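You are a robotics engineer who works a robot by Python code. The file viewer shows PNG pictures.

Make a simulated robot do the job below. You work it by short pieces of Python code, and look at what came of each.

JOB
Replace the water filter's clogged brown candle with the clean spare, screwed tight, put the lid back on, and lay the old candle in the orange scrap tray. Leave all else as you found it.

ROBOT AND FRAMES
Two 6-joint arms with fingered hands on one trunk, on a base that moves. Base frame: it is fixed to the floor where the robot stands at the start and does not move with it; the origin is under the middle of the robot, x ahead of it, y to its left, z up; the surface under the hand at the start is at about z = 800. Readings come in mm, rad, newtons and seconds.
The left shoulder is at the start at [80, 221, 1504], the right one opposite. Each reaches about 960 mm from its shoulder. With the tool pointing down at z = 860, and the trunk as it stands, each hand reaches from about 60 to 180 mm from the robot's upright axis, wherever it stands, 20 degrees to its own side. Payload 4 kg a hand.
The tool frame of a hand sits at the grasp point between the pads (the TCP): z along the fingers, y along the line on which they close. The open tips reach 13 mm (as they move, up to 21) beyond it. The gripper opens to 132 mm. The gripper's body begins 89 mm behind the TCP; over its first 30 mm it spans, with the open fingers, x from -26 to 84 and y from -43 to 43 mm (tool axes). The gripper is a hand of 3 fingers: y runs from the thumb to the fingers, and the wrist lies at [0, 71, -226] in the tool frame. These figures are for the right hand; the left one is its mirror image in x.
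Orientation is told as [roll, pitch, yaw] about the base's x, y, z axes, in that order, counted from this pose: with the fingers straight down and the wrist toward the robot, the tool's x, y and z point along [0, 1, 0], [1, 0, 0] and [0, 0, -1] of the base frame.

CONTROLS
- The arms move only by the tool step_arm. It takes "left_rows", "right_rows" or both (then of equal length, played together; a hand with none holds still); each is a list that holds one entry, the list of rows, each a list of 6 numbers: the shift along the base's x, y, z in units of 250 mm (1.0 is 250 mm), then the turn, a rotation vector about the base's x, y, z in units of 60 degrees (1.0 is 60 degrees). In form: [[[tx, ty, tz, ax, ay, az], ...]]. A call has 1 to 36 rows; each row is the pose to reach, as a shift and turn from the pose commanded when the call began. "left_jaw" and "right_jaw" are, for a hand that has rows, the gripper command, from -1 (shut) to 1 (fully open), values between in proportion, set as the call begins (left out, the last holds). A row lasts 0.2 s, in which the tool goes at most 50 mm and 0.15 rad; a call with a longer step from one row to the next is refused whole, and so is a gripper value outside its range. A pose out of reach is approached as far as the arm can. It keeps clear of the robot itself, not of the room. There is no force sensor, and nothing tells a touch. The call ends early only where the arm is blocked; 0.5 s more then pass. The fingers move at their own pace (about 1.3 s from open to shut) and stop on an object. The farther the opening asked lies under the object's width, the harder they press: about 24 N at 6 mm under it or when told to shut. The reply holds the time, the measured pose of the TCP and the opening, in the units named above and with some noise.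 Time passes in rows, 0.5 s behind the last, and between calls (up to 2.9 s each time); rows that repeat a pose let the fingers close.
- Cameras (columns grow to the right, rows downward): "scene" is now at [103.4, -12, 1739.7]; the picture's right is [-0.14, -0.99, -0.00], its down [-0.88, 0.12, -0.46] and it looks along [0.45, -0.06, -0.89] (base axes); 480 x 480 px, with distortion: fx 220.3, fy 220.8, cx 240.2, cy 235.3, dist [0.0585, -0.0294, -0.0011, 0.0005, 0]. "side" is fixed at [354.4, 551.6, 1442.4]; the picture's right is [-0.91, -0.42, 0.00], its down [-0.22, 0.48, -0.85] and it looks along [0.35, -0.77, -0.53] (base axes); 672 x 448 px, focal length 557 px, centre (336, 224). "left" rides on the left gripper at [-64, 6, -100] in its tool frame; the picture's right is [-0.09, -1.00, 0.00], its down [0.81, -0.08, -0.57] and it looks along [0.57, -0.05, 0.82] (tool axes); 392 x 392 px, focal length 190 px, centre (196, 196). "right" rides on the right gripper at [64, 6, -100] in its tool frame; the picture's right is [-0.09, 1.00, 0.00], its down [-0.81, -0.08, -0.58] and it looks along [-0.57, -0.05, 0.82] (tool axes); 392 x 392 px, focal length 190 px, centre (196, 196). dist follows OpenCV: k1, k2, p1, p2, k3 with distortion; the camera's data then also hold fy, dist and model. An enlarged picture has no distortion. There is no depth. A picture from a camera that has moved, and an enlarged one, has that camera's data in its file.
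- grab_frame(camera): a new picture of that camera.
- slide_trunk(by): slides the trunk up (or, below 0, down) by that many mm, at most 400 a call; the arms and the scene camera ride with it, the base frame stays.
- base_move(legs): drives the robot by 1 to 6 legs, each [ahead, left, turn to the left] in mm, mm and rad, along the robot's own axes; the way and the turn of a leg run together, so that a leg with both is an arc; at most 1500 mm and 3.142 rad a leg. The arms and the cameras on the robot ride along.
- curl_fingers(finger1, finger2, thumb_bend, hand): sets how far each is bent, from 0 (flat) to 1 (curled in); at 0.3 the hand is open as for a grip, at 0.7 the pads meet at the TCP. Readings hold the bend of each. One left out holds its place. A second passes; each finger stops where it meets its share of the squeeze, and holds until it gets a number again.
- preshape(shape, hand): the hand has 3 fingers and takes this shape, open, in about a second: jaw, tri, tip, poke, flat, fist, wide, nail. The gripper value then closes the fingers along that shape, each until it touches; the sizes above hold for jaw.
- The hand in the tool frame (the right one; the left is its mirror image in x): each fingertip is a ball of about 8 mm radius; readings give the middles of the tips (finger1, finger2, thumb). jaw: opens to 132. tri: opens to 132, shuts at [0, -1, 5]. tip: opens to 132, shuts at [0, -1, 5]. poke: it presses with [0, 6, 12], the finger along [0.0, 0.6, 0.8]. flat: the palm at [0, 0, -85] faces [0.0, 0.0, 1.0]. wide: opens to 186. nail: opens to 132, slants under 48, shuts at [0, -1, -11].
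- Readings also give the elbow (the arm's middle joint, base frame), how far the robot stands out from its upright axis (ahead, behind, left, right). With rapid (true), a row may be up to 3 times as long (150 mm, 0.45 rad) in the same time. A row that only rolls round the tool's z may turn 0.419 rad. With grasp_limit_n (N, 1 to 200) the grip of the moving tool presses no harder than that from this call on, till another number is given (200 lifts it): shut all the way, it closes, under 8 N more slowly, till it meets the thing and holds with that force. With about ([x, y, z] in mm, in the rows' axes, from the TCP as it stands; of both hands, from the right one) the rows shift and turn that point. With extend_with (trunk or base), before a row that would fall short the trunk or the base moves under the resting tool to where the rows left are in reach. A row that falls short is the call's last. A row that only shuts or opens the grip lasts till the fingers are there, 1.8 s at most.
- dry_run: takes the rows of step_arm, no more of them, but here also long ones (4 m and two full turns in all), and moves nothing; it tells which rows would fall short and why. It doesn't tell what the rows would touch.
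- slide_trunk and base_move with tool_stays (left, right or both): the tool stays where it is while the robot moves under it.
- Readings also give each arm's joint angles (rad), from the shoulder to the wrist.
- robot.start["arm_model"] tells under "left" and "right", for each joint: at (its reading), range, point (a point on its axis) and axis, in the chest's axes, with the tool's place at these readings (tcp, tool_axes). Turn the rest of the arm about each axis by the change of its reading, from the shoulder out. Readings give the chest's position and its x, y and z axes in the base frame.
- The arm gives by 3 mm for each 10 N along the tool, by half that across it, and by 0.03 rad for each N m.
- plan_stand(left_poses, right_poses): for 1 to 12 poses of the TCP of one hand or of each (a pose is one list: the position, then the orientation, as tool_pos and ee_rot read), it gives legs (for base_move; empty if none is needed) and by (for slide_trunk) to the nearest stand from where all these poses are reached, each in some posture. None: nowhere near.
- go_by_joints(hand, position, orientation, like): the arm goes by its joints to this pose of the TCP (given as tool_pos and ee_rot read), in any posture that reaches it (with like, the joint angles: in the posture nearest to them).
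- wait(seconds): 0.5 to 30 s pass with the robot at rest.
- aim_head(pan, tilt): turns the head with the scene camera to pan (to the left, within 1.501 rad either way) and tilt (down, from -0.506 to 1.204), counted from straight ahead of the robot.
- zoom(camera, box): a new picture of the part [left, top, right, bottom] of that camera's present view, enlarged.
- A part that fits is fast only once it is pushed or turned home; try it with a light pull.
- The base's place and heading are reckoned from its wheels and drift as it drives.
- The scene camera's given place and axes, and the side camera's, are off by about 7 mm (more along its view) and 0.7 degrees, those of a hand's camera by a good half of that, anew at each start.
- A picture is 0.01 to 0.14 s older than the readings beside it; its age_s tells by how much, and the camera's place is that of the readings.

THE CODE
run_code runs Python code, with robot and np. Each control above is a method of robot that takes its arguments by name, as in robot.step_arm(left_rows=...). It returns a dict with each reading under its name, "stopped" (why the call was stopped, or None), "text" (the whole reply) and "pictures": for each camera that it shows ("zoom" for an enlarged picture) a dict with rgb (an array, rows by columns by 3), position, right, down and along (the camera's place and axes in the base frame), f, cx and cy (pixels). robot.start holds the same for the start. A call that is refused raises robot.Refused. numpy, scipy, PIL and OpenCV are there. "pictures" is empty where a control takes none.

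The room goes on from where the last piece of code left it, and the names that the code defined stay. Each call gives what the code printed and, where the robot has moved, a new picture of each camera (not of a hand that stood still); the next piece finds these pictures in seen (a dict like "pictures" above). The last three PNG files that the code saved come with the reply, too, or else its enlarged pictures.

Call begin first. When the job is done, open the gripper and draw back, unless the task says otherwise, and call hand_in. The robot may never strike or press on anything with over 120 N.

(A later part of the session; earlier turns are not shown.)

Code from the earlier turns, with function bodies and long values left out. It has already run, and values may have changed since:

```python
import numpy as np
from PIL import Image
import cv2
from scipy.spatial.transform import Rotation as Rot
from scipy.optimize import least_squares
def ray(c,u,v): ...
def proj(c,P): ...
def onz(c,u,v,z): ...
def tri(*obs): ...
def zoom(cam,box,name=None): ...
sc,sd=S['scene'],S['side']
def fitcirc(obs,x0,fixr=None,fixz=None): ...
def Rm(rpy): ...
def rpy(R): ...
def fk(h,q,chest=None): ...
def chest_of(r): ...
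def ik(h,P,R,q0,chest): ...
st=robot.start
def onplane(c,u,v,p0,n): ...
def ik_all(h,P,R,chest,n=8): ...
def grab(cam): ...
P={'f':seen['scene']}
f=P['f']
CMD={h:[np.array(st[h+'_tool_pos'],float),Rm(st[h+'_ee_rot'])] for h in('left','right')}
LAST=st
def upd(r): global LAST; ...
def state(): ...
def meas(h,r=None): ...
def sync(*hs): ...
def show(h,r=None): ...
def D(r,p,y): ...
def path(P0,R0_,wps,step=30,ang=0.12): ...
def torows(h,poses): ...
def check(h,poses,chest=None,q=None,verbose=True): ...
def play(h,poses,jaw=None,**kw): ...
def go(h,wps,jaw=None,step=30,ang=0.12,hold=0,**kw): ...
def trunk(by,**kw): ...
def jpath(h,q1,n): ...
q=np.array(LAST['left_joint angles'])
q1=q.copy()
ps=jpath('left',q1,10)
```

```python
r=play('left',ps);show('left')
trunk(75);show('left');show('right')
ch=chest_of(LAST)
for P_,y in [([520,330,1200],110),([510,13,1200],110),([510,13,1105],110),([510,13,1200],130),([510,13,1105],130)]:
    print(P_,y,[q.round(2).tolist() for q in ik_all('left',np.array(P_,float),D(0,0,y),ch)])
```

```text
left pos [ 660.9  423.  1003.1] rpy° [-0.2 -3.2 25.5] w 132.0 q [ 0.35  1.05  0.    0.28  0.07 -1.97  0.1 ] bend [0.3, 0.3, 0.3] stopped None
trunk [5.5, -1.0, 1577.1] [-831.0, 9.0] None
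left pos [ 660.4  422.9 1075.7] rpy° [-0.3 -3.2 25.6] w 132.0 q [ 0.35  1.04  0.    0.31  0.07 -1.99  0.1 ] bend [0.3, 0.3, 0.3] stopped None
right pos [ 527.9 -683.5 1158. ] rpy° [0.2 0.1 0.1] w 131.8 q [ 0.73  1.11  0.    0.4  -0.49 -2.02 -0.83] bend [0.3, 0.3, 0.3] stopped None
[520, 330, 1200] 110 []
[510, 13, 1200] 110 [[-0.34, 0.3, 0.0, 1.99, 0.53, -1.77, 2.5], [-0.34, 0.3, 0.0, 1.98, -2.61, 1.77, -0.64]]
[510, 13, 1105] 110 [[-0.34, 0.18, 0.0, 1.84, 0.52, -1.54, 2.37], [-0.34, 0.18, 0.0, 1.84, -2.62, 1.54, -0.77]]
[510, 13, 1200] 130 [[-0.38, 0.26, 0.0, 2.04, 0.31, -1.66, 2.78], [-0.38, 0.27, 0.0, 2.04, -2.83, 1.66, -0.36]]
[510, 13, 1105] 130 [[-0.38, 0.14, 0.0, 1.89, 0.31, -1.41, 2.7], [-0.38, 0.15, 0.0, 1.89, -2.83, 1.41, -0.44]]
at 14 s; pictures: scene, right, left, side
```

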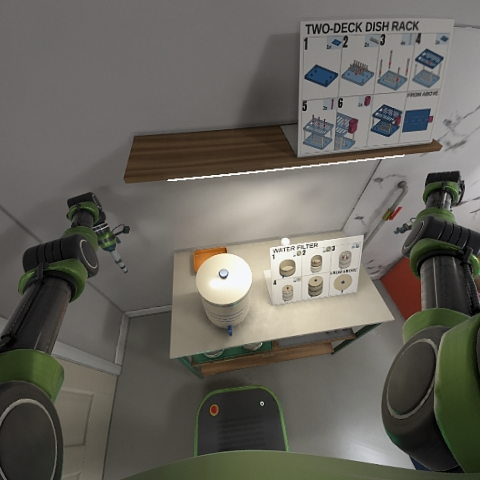

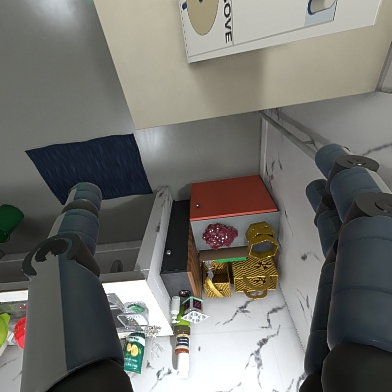

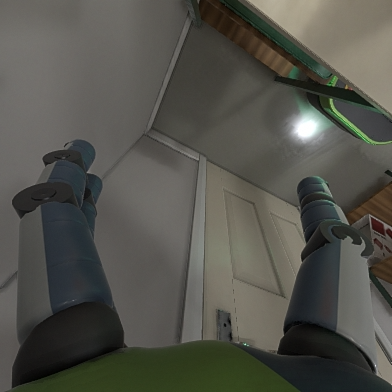

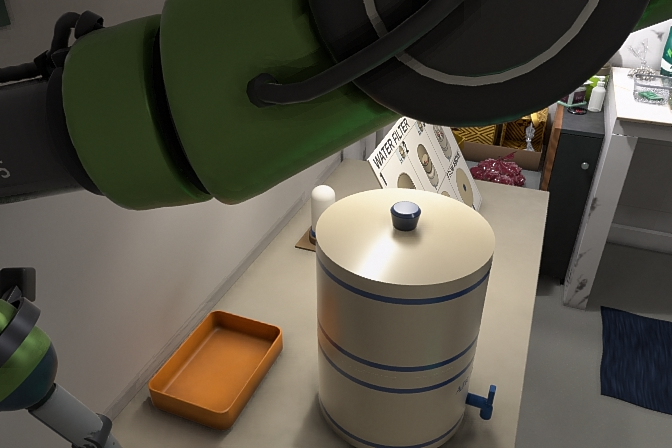

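```python
ps=jpath('left',[0.15,0.28,0,1.9,0.4,-1.62,2.6],30)
for P_,R_ in ps[::3]+[ps[-1]]: print(P_.round(),np.degrees(rpy(R_)).round(1))
print(robot.dry_run(left_rows=[torows('left',ps)])['text'])
```

```text
[ 667.  426. 1074.] [ 1.6 -5.4 29.1]
[ 681.  432. 1073.] [  5.4 -12.2  40.1]
[ 688.  433. 1077.] [  6.6 -18.5  52. ]
[ 687.  429. 1084.] [  5.2 -23.5  65.2]
[ 681.  418. 1091.] [  1.8 -26.3  79.5]
[ 669.  401. 1100.] [ -2.3 -26.5  94.3]
[ 653.  378. 1110.] [ -5.9 -23.9 108.5]
[ 635.  350. 1120.] [ -7.6 -19.1 121.5]
[ 615.  316. 1133.] [ -6.9 -12.9 133. ]
[ 593.  280. 1149.] [ -3.6  -6.2 143.3]
[ 578.  253. 1162.] [ 1.000e-01 -1.700e+00  1.498e+02]
every row is in reach
left fingertips at the last pose, as now bent (base frame): [[516.0, 300.0, 1162.0], [504.0, 280.0, 1163.0], [639.0, 215.0, 1158.0]]
at 14 s; pictures: scene, side
```

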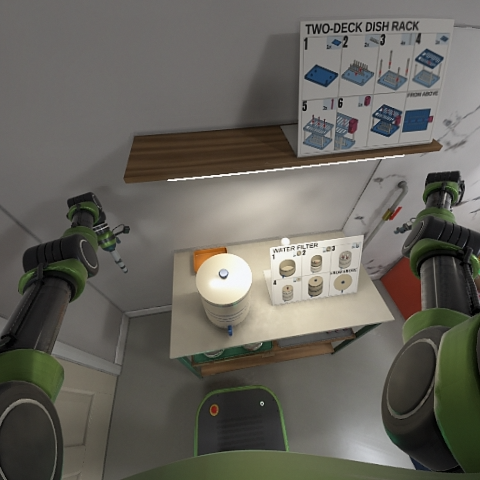

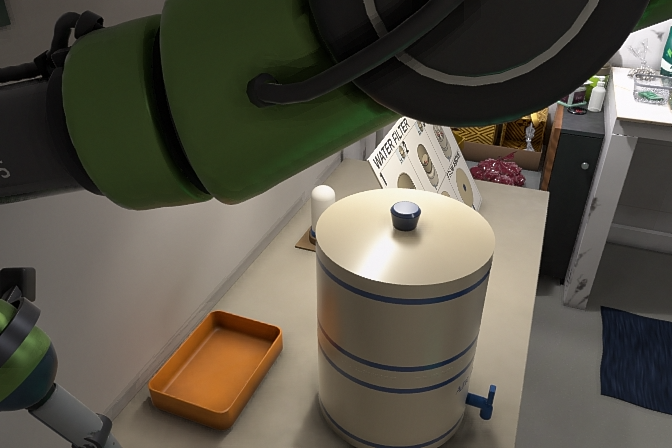

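```python
r=play('left',ps);show('left')
go('left',[([540,150,1190],D(0,0,130)),([510,13,1190],D(0,0,120))])
L1=grab('left');Image.fromarray(L1['rgb']).resize((784,784),Image.LANCZOS).save('a.png')
```

```text
left pos [ 575.   253.6 1164.3] rpy° [ 1.000e-01 -2.300e+00  1.497e+02] w 132.0 q [ 0.15  0.28  0.    1.9   0.4  -1.64  2.6 ] bend [0.3, 0.3, 0.3] stopped None
left pos [ 504.5   12.6 1192.9] rpy° [  0.2  -0.4 120.1] w 132.0 q [-0.36  0.25  0.    2.04  0.42 -1.7   2.64] bend [0.3, 0.3, 0.3] stopped None
at 23 s; pictures: scene, left, side, a.png
```

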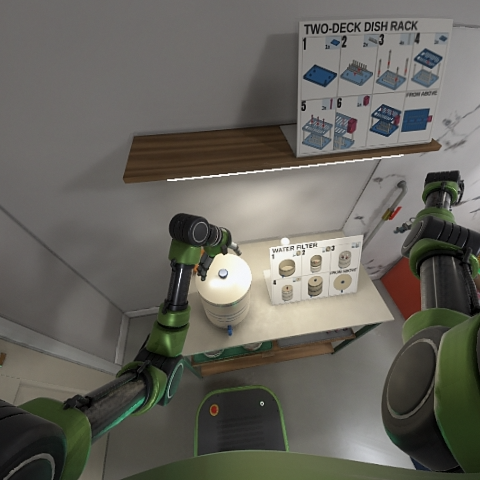

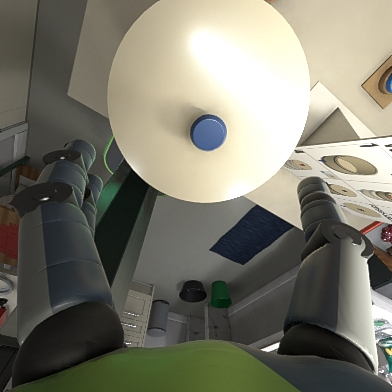

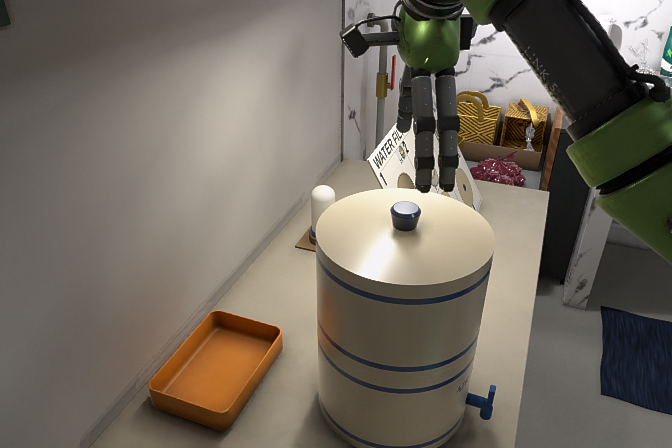

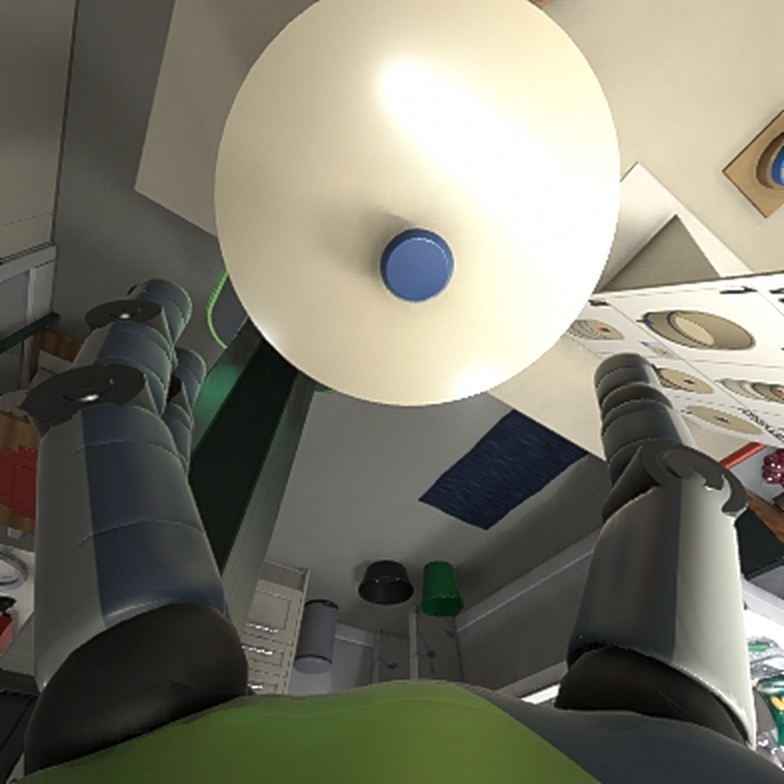

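```python
def avg(h,n=3):
    ps=[];rs=[]
    for i in range(n):
        r=state();p,R=meas(h);ps.append(p);rs.append(R)
    return np.mean(ps,0),Rot.from_matrix(rs).mean().as_matrix(),np.std(ps,0)
def settle(h,P,R,n=2,**kw):
    for i in range(n):
        p,r,s=avg(h,2);CMD[h]=[p,r]
        e=np.linalg.norm(p-P);a=np.linalg.norm(Rot.from_matrix(r@R.T).as_rotvec())
        if e<0.7 and a<0.004: break
        play(h,path(p,r,[(P,R)],10,.05),**kw)
    show(h)
def blue_blob(c,near=None,minA=50):
    im=c['rgb'].astype(int);m=((im[...,2]-im[...,0])>25)&(im[...,2]>50)
    n,lab,stt,cen=cv2.connectedComponentsWithStats(m.astype(np.uint8))
    k=min([i for i in range(1,n) if stt[i,4]>minA],key=lambda i:np.linalg.norm(cen[i]-near))
    cs,_=cv2.findContours((lab==k).astype(np.uint8),cv2.RETR_EXTERNAL,cv2.CHAIN_APPROX_NONE)
    return cen[k]+.5,max(cs,key=len)[:,0,:]+.5
print(avg('left',4))
V=[]
def kview():
    c=grab('left');uv=proj(c,[510,13,1116])[0]
    z=zoom('left',[uv[0]-40,uv[1]-40,uv[0]+40,uv[1]+40]);V.append((c,z))
kview();sync('left')
go('left',[([510,13,1160],D(0,0,75))]);state();kview()
go('left',[([510,13,1160],D(0,0,138))]);state();kview()
go('left',[([540,50,1180],D(0,0,120))]);state();kview()
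Image.fromarray(np.vstack([np.hstack([c['rgb'] for c,z in V]),np.hstack([z['rgb'] for c,z in V])])).save('a.png')
```

```text
(array([ 504.925,   11.925, 1191.6  ]), array([[-8.65696703e-01, -5.00520699e-01, -6.94610362e-03],
       [-5.00532936e-01,  8.65717494e-01,  2.68443809e-05],
       [ 5.99992725e-03,  3.49999273e-03, -9.99975875e-01]]), array([0.04330127, 0.10897247, 0.        ]))
left pos [ 510.7   14.6 1160.8] rpy° [ 0.1 -0.3 74.9] w 132.0 q [-0.3   0.33  0.    1.82  0.77 -1.98  1.98] bend [0.3, 0.3, 0.3] stopped None
left pos [ 510.9   14.  1159.4] rpy° [-1.000e-01 -2.000e-01  1.383e+02] w 132.0 q [-0.4   0.19  0.    2.01  0.21 -1.53  2.88] bend [0.3, 0.3, 0.3] stopped None
left pos [ 542.8   51.4 1181.8] rpy° [ -0.3  -0.4 120. ] w 132.0 q [-0.25  0.29  0.    1.94  0.48 -1.69  2.53] bend [0.3, 0.3, 0.3] stopped None
at 32 s; pictures: scene, left, side, a.png
```

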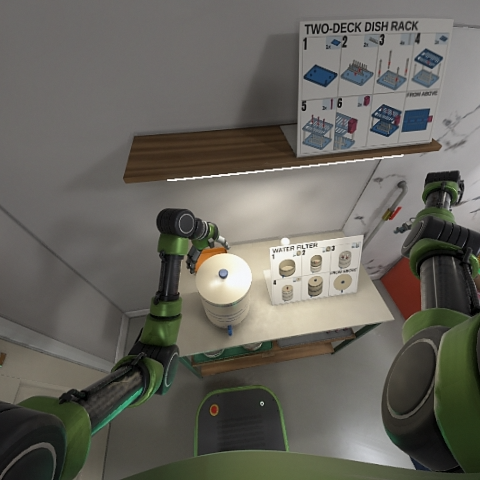

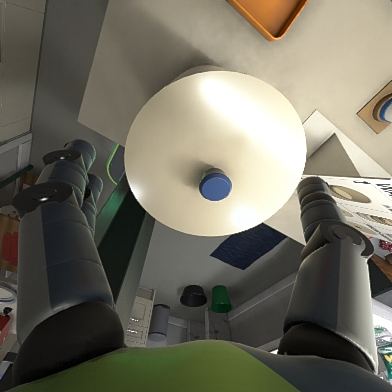

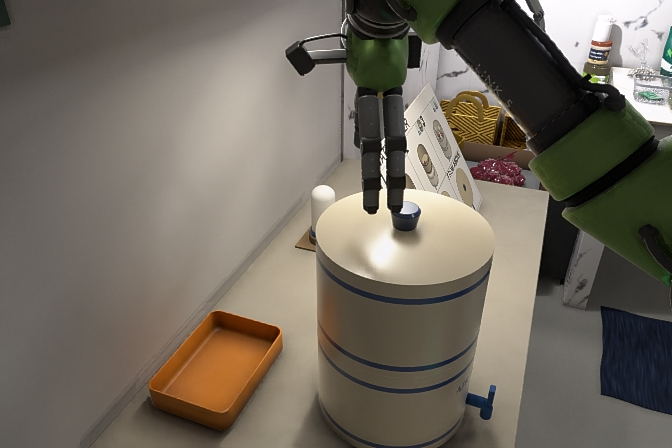

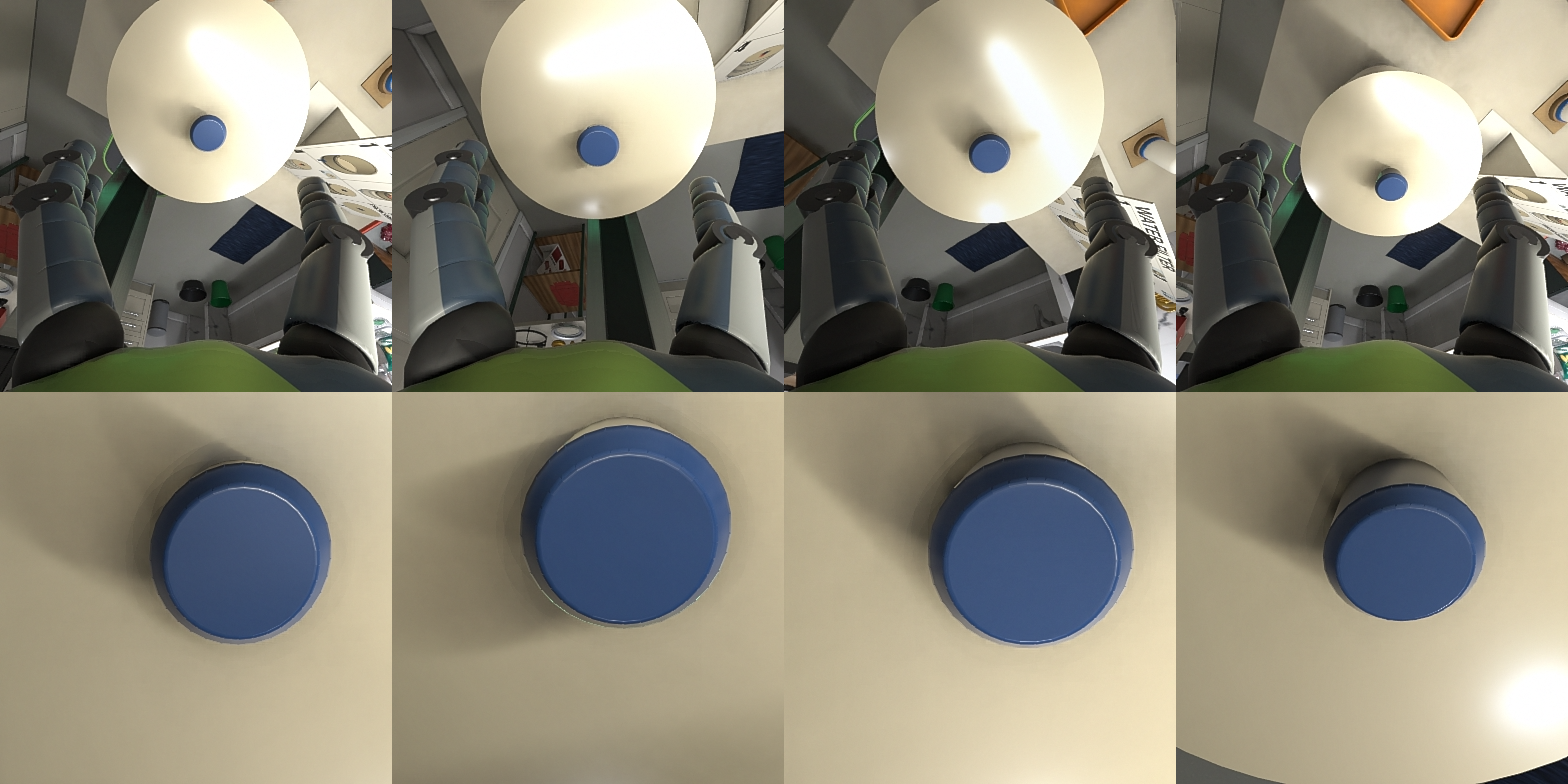

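```python
kn=[(V[0][1],242,171),(V[1][1],235,147),(V[2][1],247,171),(V[3][1],228,171)]
print(tri(*kn))
from scipy.ndimage import map_coordinates
def edge_pts(c,C,r,angs,w=4,sign=0,ch=None,thr=12):
    g=c['rgb'].astype(float); g=g.mean(2) if ch is None else g@np.array(ch,float)
    g=cv2.GaussianBlur(g,(0,0),.7);out=[]
    for a in np.radians(angs):
        d=np.array([np.cos(a),np.sin(a),0]);p=proj(c,np.array(C)+d*r)[0];t=proj(c,np.array(C)+d*(r+1))[0]-p;t/=np.linalg.norm(t)
        s=np.arange(-w,w+.01,.25);uv=p+s[:,None]*t
        if uv.min()<2 or uv[:,0].max()>g.shape[1]-2 or uv[:,1].max()>g.shape[0]-2: continue
        v=map_coordinates(g,[uv[:,1]-.5,uv[:,0]-.5],order=3);dv=np.gradient(v,s)
        sc_=np.abs(dv) if sign==0 else sign*dv
        k=np.argmax(sc_)
        if sc_[k]>thr and 0<k<len(s)-1: out.append(uv[k])
    return np.array(out)
def corr(c,x):
    if x is None: return c
    B=np.array([c['right'],c['down'],c['along']]).T
    B2=B@Rot.from_rotvec(x[3:6]).as_matrix()
    d=dict(c);d['position']=np.array(c['position'])+B@x[:3];d['right'],d['down'],d['along']=B2.T;return d
rim=[(c,edge_pts(c,[509,12,1087],103,range(0,360,6),w=9,sign=-1)) for c,z in V]
print([len(p) for c,p in rim])
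def res(p):
    x=p[:6];out=list(x[:3]/3*.5)+list(x[3:]/.006*.5)
    for c,pts in rim:
        cc=corr(c,x)
        for u,v in pts:
            q=onz(cc,u,v,p[8]);out.append((np.hypot(q[0]-p[6],q[1]-p[7])-p[9])*.4)
    for c,u,v in kn:
        out+=list((proj(corr(c,x),[p[6],p[7],p[10]])[0]-[u,v])/4)
    return np.array(out)
s=least_squares(res,[0]*6+[510,13,1087,103,1117],loss='soft_l1',f_scale=.3,x_scale=[1,1,1,.003,.003,.003,1,1,1,1,1])
print(s.x.round(4),np.median(np.abs(s.fun)),s.fun[-8:].round(2))
XL=s.x[:6].copy()
for nm,t in zip('f1 f2 th'.split(),LAST['left_fingertips']):
    p,R=meas('left');print(nm,proj(V[3][0],p+R@t),proj(corr(V[3][0],XL),p+R@t))
```

```text
(array([ 515.7,    6.8, 1106.6]), [1.2, 2.2, 2.0, 1.1])
[35, 39, 30, 49]
[-5.0751000e+00  2.0286000e+00  8.2710000e-01 -3.7000000e-03
  1.2800000e-02 -1.9700000e-02  5.1373580e+02  9.8140000e+00
  1.0820039e+03  1.0427150e+02  1.1121709e+03] 0.09896792232397048 [-0.32 -0.4  -0.1   0.02 -0.07  0.51  0.5  -0.11]
f1 [[ 73.09280787 157.78893939]] [[ 78.36631831 150.59856365]]
f2 [[ 84.49047881 190.45397993]] [[ 88.52339405 184.42238946]]
th [[311.32489035 193.85326643]] [[316.50963828 192.47178996]]
at 32 s; pictures: none, as the robot has not moved
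```

```python
def jaw(h,w,n=3,**kw):
    j=-1. if w<=0 else min(1.,w/66-1)
    return play(h,[tuple(CMD[h])]*n,jaw=j,**kw)
settle('left',np.array([514,10,1170.]),D(0,0,120))
ims=[];FT=[]
for w in (100,70,50,30,0):
    r=jaw('left',w,5);print(w,r['left_width'],r['left_fingertips'],r['left_bend'])
    c=grab('left');FT.append((c,meas('left'),r['left_fingertips']))
    ims.append(c['rgb'])
    if w==50: zz=zoom('side',[330,20,490,240],'b.png')
Image.fromarray(np.hstack(ims[1:])).save('a.png')
r=jaw('left',66,5)
```

```text
left pos [ 514.8   10.3 1169.5] rpy° [  0.2  -0.3 119.7] w 132.0 q [-0.36  0.24  0.    1.97  0.43 -1.64  2.6 ] bend [0.3, 0.3, 0.3] stopped None
100 99.9 [[-12.2, 57.9, 4.9], [11.3, 57.8, 5.4], [-0.4, -57.9, 3.8]] [0.39, 0.39, 0.4]
70 69.1 [[-12.3, 42.3, 5.1], [12.3, 42.2, 4.9], [0.1, -43.6, 4.3]] [0.49, 0.49, 0.49]
50 49.6 [[-12.1, 32.8, 5.3], [12.4, 32.9, 4.7], [0.2, -35.3, 3.9]] [0.55, 0.55, 0.55]
30 30.2 [[-12.3, 21.8, 5.3], [11.7, 21.7, 4.9], [-0.2, -24.6, 4.2]] [0.61, 0.61, 0.6]
0 0.0 [[-12.1, -0.3, 3.5], [11.4, -0.4, 2.8], [-0.6, -2.1, 1.2]] [0.73, 0.73, 0.75]
at 48 s; pictures: scene, left, side, b.png, a.png
```

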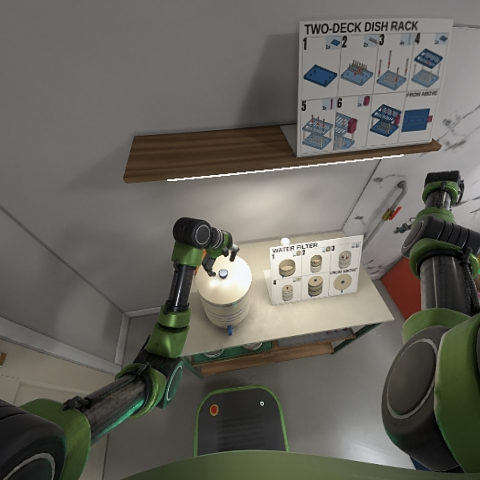

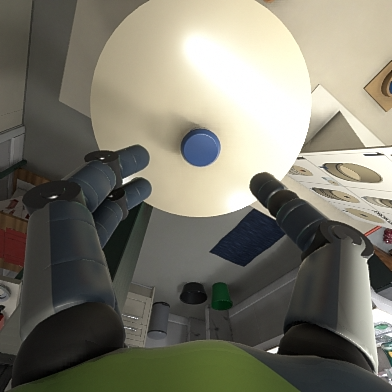

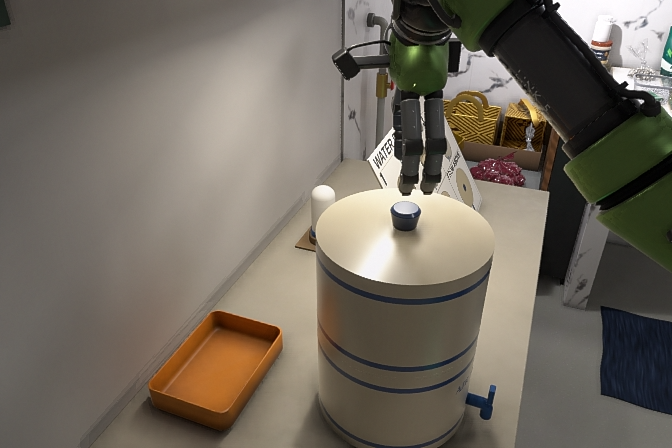

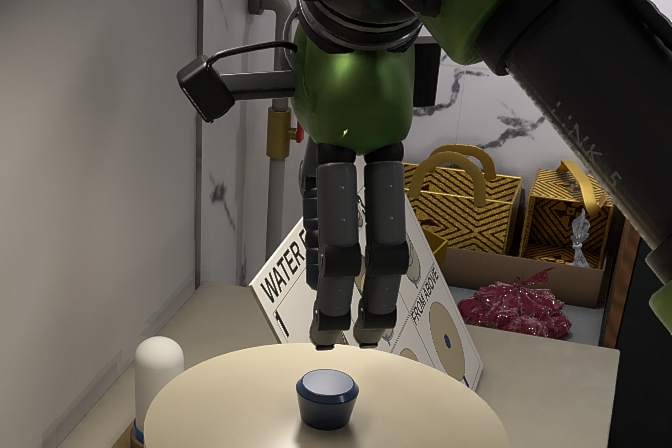

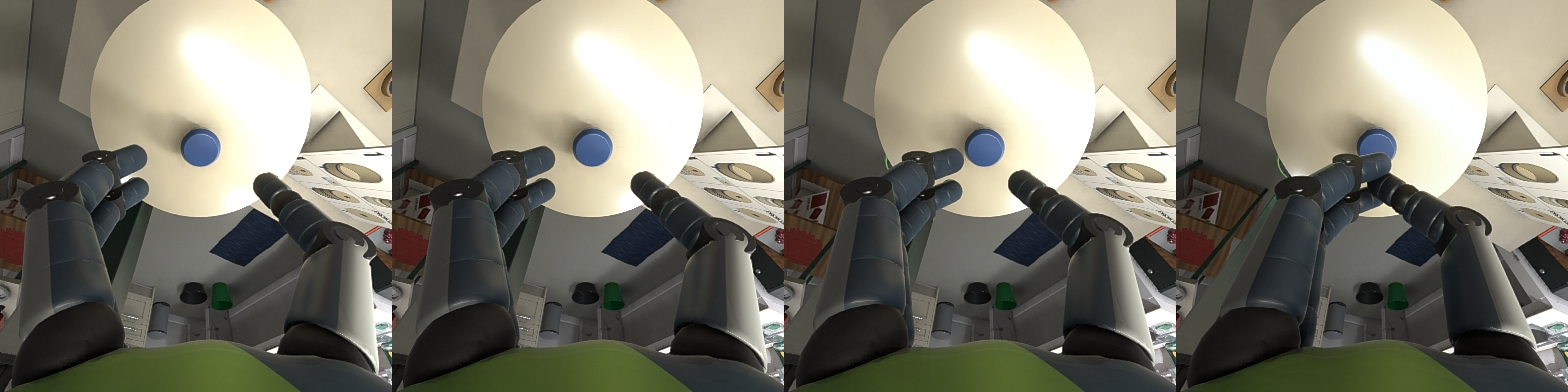

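```python
from PIL import ImageDraw
def tips(h,r=None):
    r=r or LAST;p,R=meas(h,r);return np.array([p+R@t for t in np.array(r[h+'_fingertips'])])
def draw(c,items,name=None,scale=1):
    im=Image.fromarray(c['rgb']);im=im.resize((im.width*scale,im.height*scale),Image.LANCZOS);d=ImageDraw.Draw(im)
    for it in items:
        if it[0]=='ball':
            uv=proj(c,it[1])[0]*scale;rr=it[2]*c['f']*scale/((np.array(it[1])-c['position'])@c['along'])
            d.ellipse([uv[0]-rr,uv[1]-rr,uv[0]+rr,uv[1]+rr],outline=it[3])
        if it[0]=='circ':
            a=np.linspace(0,2*np.pi,73);uv=proj(c,np.array(it[1])+it[2]*np.c_[np.cos(a),np.sin(a),0*a])*scale
            d.line([tuple(x) for x in uv],fill=it[3])
    if name: im.save(name)
    return np.array(im)
sync('left')
go('left',[([514,10,1128],D(0,0,120))],step=12);state()
zs=zoom('side',[355,150,455,250]);zl=zoom('left',[110,100,290,280])
it=[('ball',t,8,'red') for t in tips('left')]+[('circ',[513.7,9.8,1112],14,'lime'),('circ',[513.7,9.8,1089],13,'yellow')]
draw(zs,it,'a.png');
Image.fromarray(np.hstack([draw(zl,it,scale=2),draw(corr(zl,XL),it,scale=2)])).save('b.png')
```

```text
left pos [ 513.5    9.6 1126.2] rpy° [1.000e-01 3.000e-01 1.199e+02] w 65.3 q [-0.36  0.18  0.    1.91  0.43 -1.52  2.55] bend [0.5, 0.5, 0.5] stopped None
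at 50 s; pictures: scene, left, side, a.png, b.png
```

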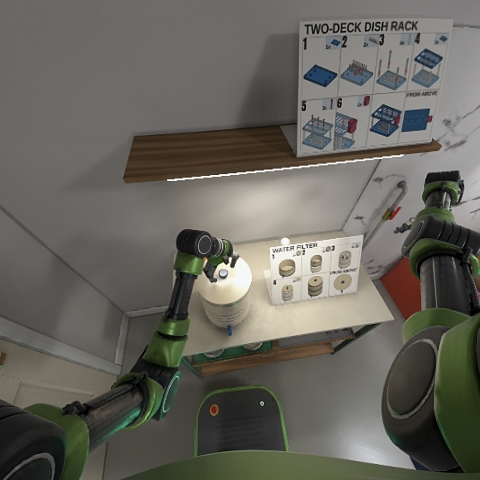

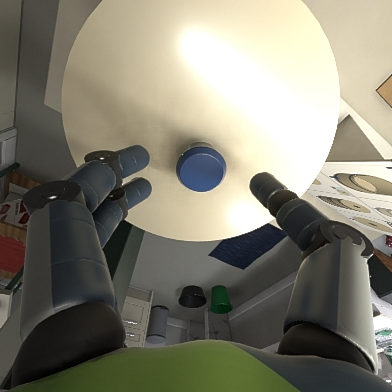

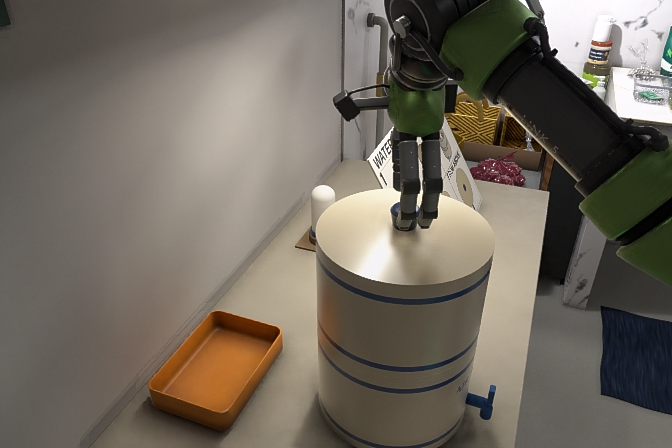

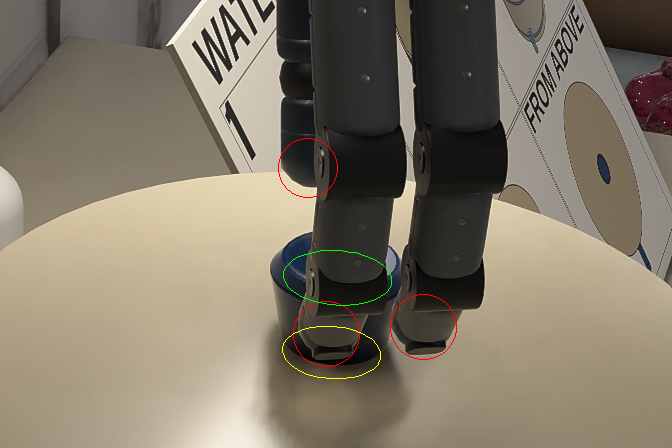

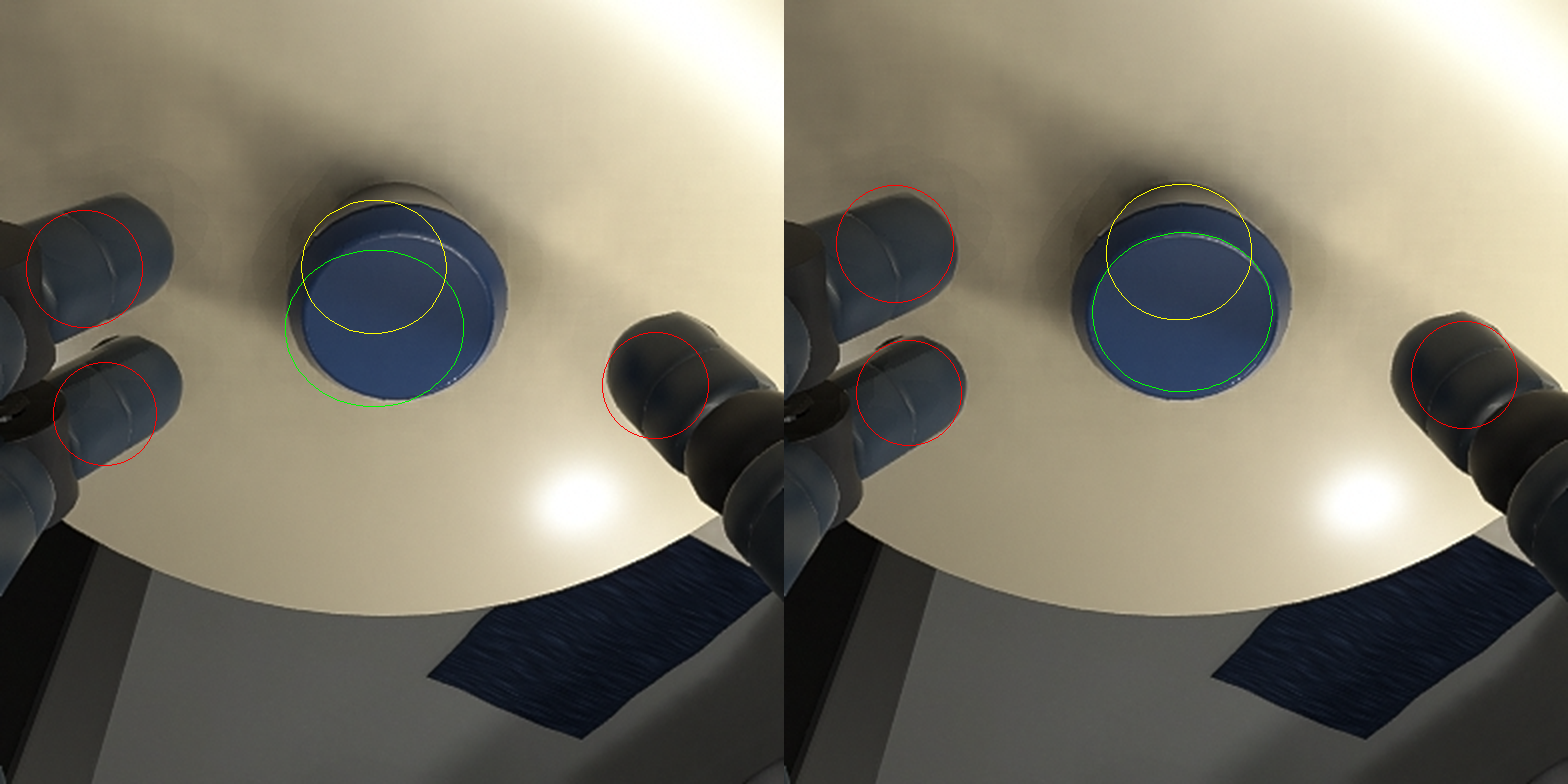

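```python
settle('left',np.array([513.2,10.8,1107.5]),D(0,0,120))
jaw('left',42,3)
r=jaw('left',0,6);show('left');print(r['left_fingertips'])
LIDGRASP=avg('left',2)[:2];print(LIDGRASP[0],np.degrees(rpy(LIDGRASP[1])))
LID0=grab('left');SIDE0=zoom('side',[300,170,520,448])
go('left',[(CMD['left'][0]+[0,0,20],None)],step=4)
zoom('side',[300,150,520,320],'a.png')
```

```text
left pos [ 515.3   11.3 1106.7] rpy° [-1.000e-01  3.000e-01  1.199e+02] w 65.3 q [-0.35  0.16  0.    1.88  0.43 -1.47  2.53] bend [0.5, 0.5, 0.5] stopped None
left pos [ 514.4   11.  1105.8] rpy° [-1.0e-01  2.0e-01  1.2e+02] w 25.2 q [-0.35  0.16  0.    1.87  0.43 -1.47  2.53] bend [0.65, 0.64, 0.61] stopped None
[[-11.6, 15.8, 5.0], [11.1, 17.7, 5.1], [-0.9, -23.2, 2.9]]
[ 514.05   11.   1105.8 ] [-5.72957795e-02  2.29183118e-01  1.19977362e+02]
left pos [ 515.2   11.9 1128. ] rpy° [-1.0e-01  2.0e-01  1.2e+02] w 24.4 q [-0.35  0.18  0.    1.91  0.43 -1.52  2.55] bend [0.65, 0.64, 0.61] stopped None
at 60 s; pictures: scene, left, side, a.png
```

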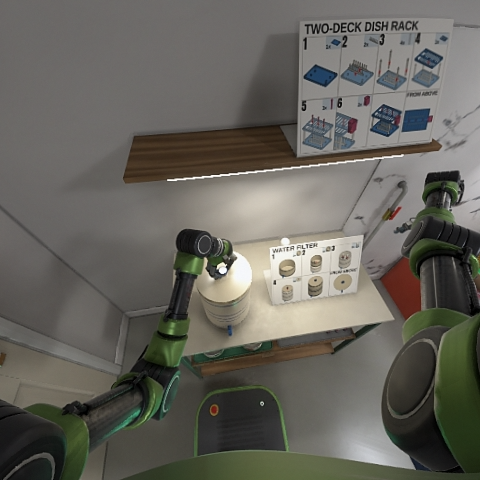

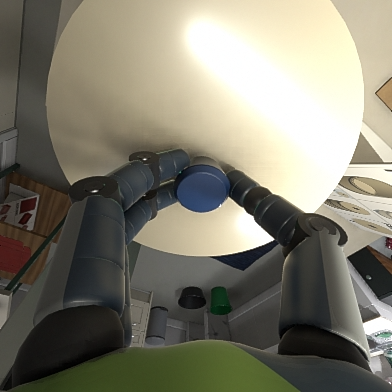

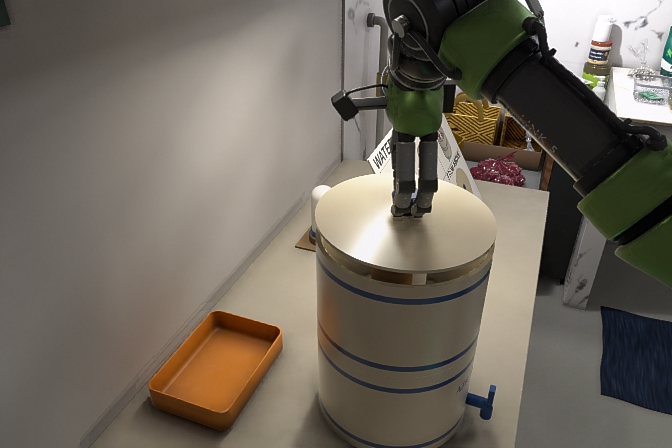

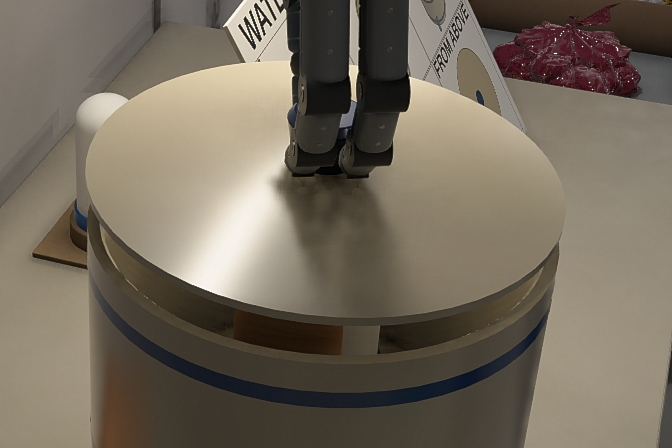

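```python
L2=grab('left')
go('left',[([514,11,1175],None)],step=10)
go('left',[([520,260,1175],D(0,0,140))],step=15,ang=.06)
state()
L3=grab('left')
Image.fromarray(np.hstack([LID0['rgb'],L2['rgb'],L3['rgb']])).save('a.png')
c=grab('scene');uv=proj(c,[514,10,1050])[0]
zc=zoom('scene',[uv[0]-38,uv[1]-38,uv[0]+38,uv[1]+38],'b.png')
zs=zoom('side',[300,150,520,320],'c.png')
```

```text
left pos [ 516.    10.6 1173.7] rpy° [-1.0e-01  2.0e-01  1.2e+02] w 24.6 q [-0.35  0.24  0.    1.99  0.43 -1.64  2.6 ] bend [0.65, 0.64, 0.61] stopped None
left pos [ 521.4  260.5 1176.1] rpy° [-2.000e-01 -1.000e-01  1.399e+02] w 24.7 q [ 0.22  0.18  0.    2.08  0.55 -1.76  2.46] bend [0.66, 0.64, 0.61] stopped None
at 66 s; pictures: scene, left, side, a.png, b.png, c.png
```

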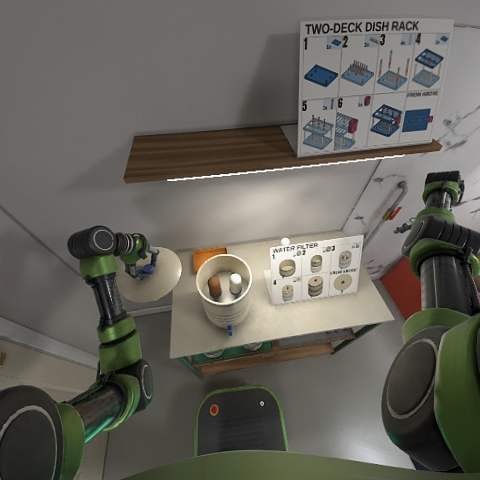

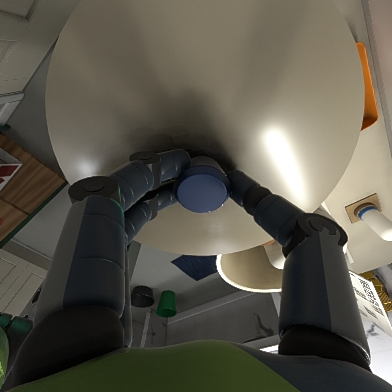

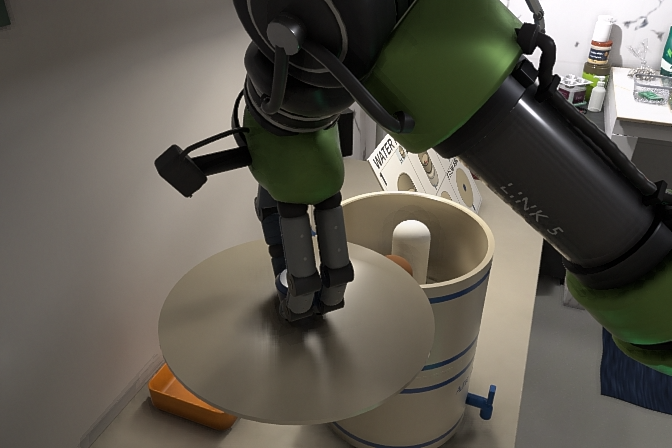

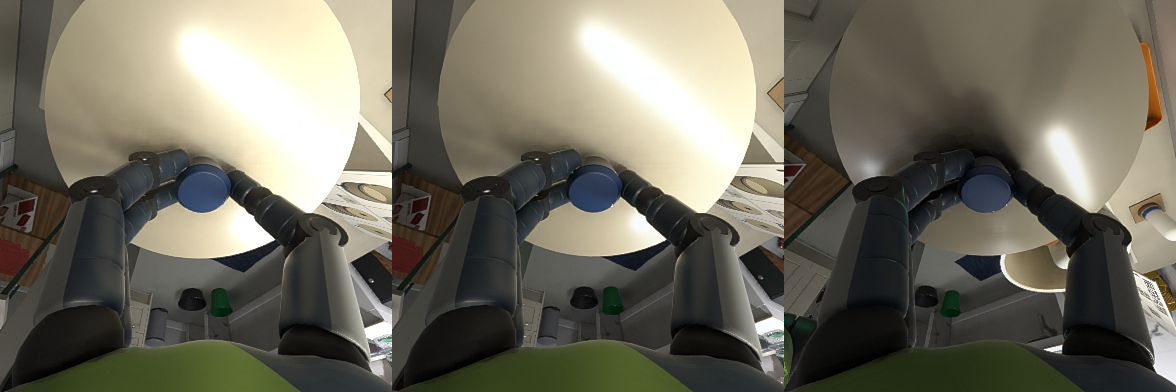

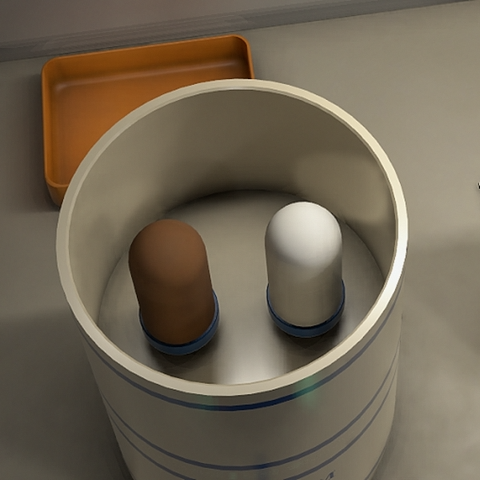

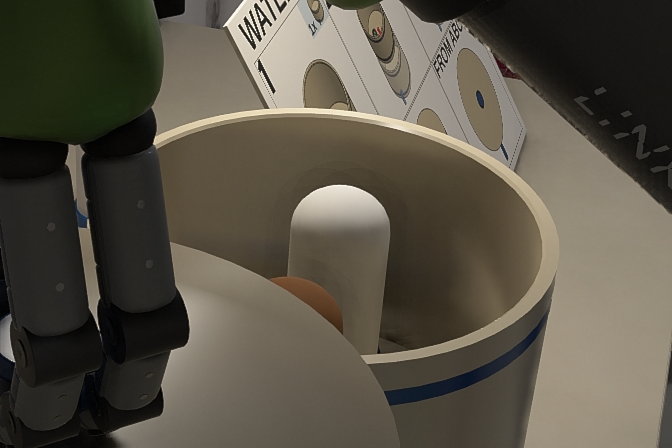

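```python
C=[corr(v[0],XL) for v in V]
print('corner',tri((C[0],68,94.5),(C[3],79,121),(C[2],44,52)))
for c,u,v in [(C[0],68,94.5),(C[3],79,121),(C[2],44,52),(C[0],85,0),(C[3],103,0)]: print(onz(c,u,v,800).round())
print('tray',tri((C[3],275,41),(C[2],305,37)),onz(C[3],275,41,825))
c=seen['scene']
for u,v in [(170,358),(173,251),(393,320)]: print(onz(c,u,v,800).round())
for u,v in [(42,68),(243,35),(48,195)]: print('tray',onz(zc,u,v,828).round())
print('white dome centre',tri((zc,303,240),(zs,340,235)))
print('brown',onz(zc,168,258,1040))
print(fitcirc([(zc,[(57,245),(408,235),(235,79),(235,395),(100,135),(360,125),(105,345),(370,330)])],[514,10,1080,104],fixz=1080))
```

```text
corner (array([313.8, 256.9, 787.8]), [4.1, 2.8, 6.7])
[323. 254. 800.]
[324. 253. 800.]
[313. 250. 800.]
[502. 272. 800.]
[561. 284. 800.]
tray (array([676.9,  12.6, 932.4]), [6.2, 6.2]) [702.15130568  -3.49621483 825.        ]
[317. 259. 800.]
[848. 296. 800.]
[ 374. -721.  800.]
tray [808. 175. 828.]
tray [825.   1. 828.]
tray [683. 167. 828.]
white dome centre (array([ 512.7,  -28.8, 1049.9]), [1.7, 1.7])
brown [ 511.98713669   54.74668892 1040.        ]
(array([ 510.1,   12.5, 1079.9,  103.4]), array([ 0.3,  0.5, -0.7,  0.5,  1.6, -1. , -1.9,  0.7]))
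at 66 s; pictures: none, as the robot has not moved
```

```python
sync('left')
ps=path(*CMD['left'],[([580,245,1150],D(0,0,135)),([583,240,930],D(0,0,135)),([585,224,862],D(0,0,135))],15)
check('left',ps)
r=play('left',ps);show('left');state()
c=grab('scene');uv=proj(c,[590,170,830])[0]
zc2=zoom('scene',[uv[0]-45,uv[1]-45,uv[0]+45,uv[1]+45],'b.png')
```

```text
ik 24 [585. 224. 862.] [  0.   0. 135.] [ 0.11  0.29  0.    0.97  0.69 -0.91  1.9 ] 0.0
left pos [584.4 224.3 859.9] rpy° [  0.   -0.3 135. ] w 24.2 q [ 0.12  0.28  0.    0.98  0.69 -0.91  1.91] bend [0.66, 0.64, 0.61] stopped None
at 72 s; pictures: scene, left, side, b.png
```

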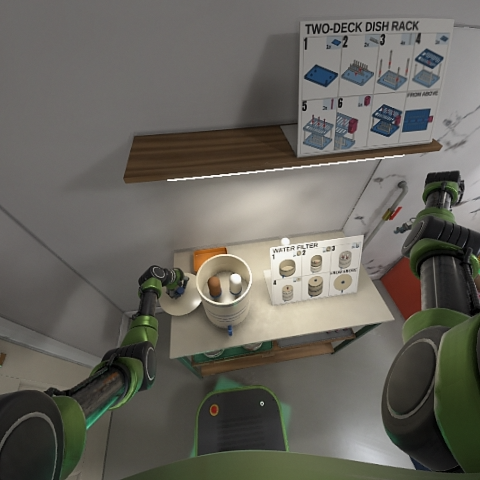

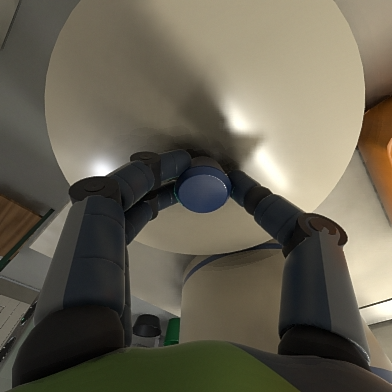

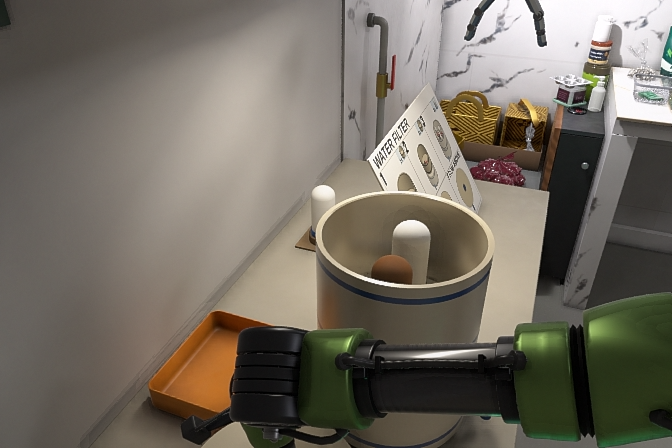

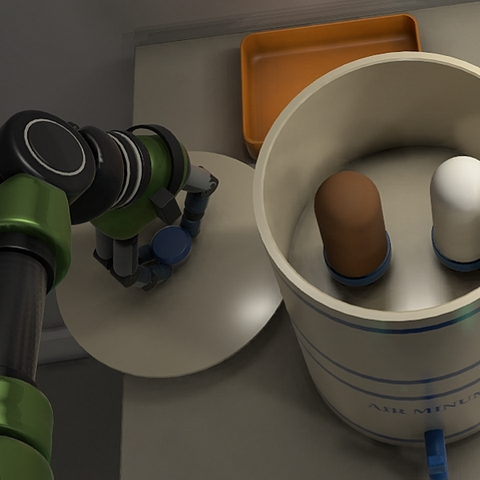

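```python
def lidrows(c):
    g=cv2.GaussianBlur(c['rgb'].astype(float).mean(2),(0,0),.8)
    def e(prof,lo):
        d=np.abs(np.gradient(prof));k=np.argmax(d);w=d[max(k-1,0):k+2];return round(float(lo+(np.arange(max(k-1,0),k+2)[:len(w)]*w).sum()/w.sum()),1)
    return e(g[240:265,170:176].mean(1),240),e(g[85:95,35:60].mean(0),35),e(g[70:80,350:375].mean(0),350)
sync('left');ims=[]
for z in (850,844,840,836,832):
    play('left',path(*CMD['left'],[([585,223,z],D(0,0,135))],3));state()
    c=grab('left');ims.append(c['rgb']);print(z,LAST['left_tool_pos'],LAST['left_width'],lidrows(c),LAST['left_fingertips'])
    if LAST['left_tool_pos'][2]-z>2.0: break
Image.fromarray(np.hstack([ims[0],ims[-2],ims[-1]])).save('a.png')
zc2=zoom('scene',[155,270,210,325],'b.png')
```

```text
850 [585.3, 222.6, 849.5] 24.2 (251.9, 44.3, 363.2) [[-12.6, 15.0, 4.6], [12.4, 18.0, 5.4], [-0.2, -22.8, 3.4]]
844 [585.3, 222.6, 844.9] 24.8 (253.1, 44.3, 361.9) [[-12.6, 15.0, 4.6], [12.4, 18.0, 5.4], [-0.2, -22.8, 3.4]]
840 [584.5, 223.4, 839.1] 24.8 (253.1, 44.3, 361.8) [[-12.6, 15.0, 4.6], [12.4, 18.0, 5.4], [-0.2, -22.8, 3.4]]
836 [585.3, 221.9, 837.3] 24.8 (253.2, 44.3, 361.8) [[-12.6, 15.0, 4.6], [12.4, 18.0, 5.4], [-0.2, -22.8, 3.4]]
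832 [585.0, 223.3, 831.4] 24.9 (254.9, 45.1, 359.9) [[-12.6, 15.0, 4.6], [11.6, 18.2, 3.7], [-0.2, -22.8, 3.4]]
at 79 s; pictures: scene, left, side, a.png, b.png
```

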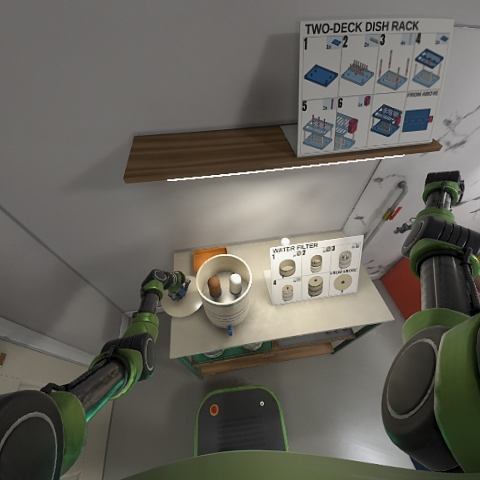

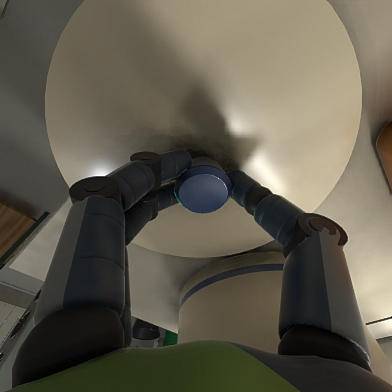

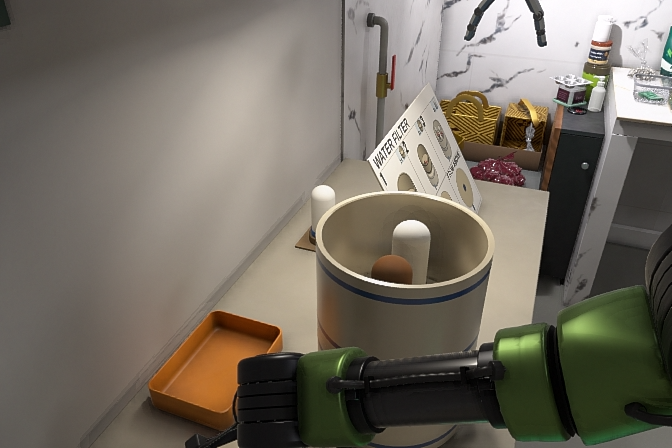

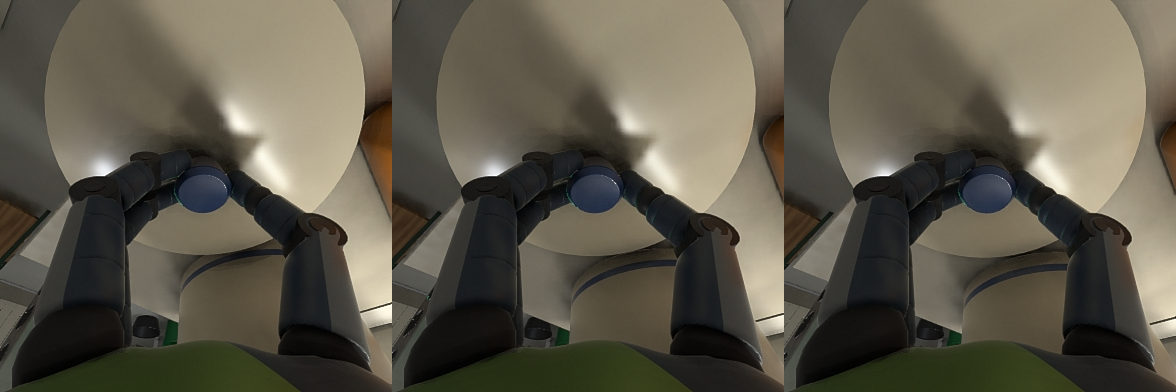

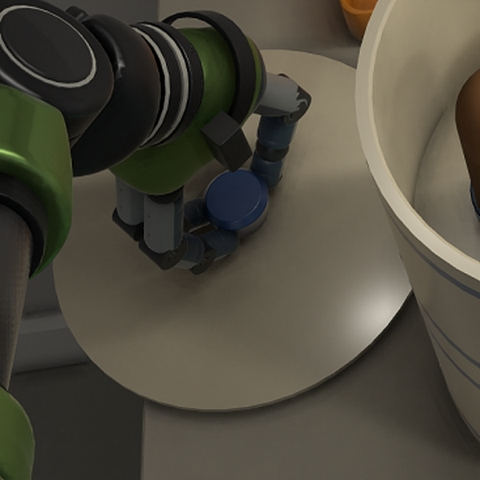

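```python
print('ref',lidrows(LID0))
for z in (830,828,826):
    play('left',path(*CMD['left'],[([585,223,z],D(0,0,135))],3));state()
    c=grab('left');print(z,LAST['left_tool_pos'],LAST['left_width'],lidrows(c),LAST['left_fingertips'])
    if LAST['left_tool_pos'][2]-z>1.5: break
```

```text
ref (255.9, 40.9, 357.2)
830 [586.3, 221.8, 831.7] 25.0 (256.0, 44.9, 358.8) [[-12.6, 15.0, 4.6], [11.6, 18.2, 3.7], [-0.2, -22.8, 3.4]]
at 80 s; pictures: scene, side
```

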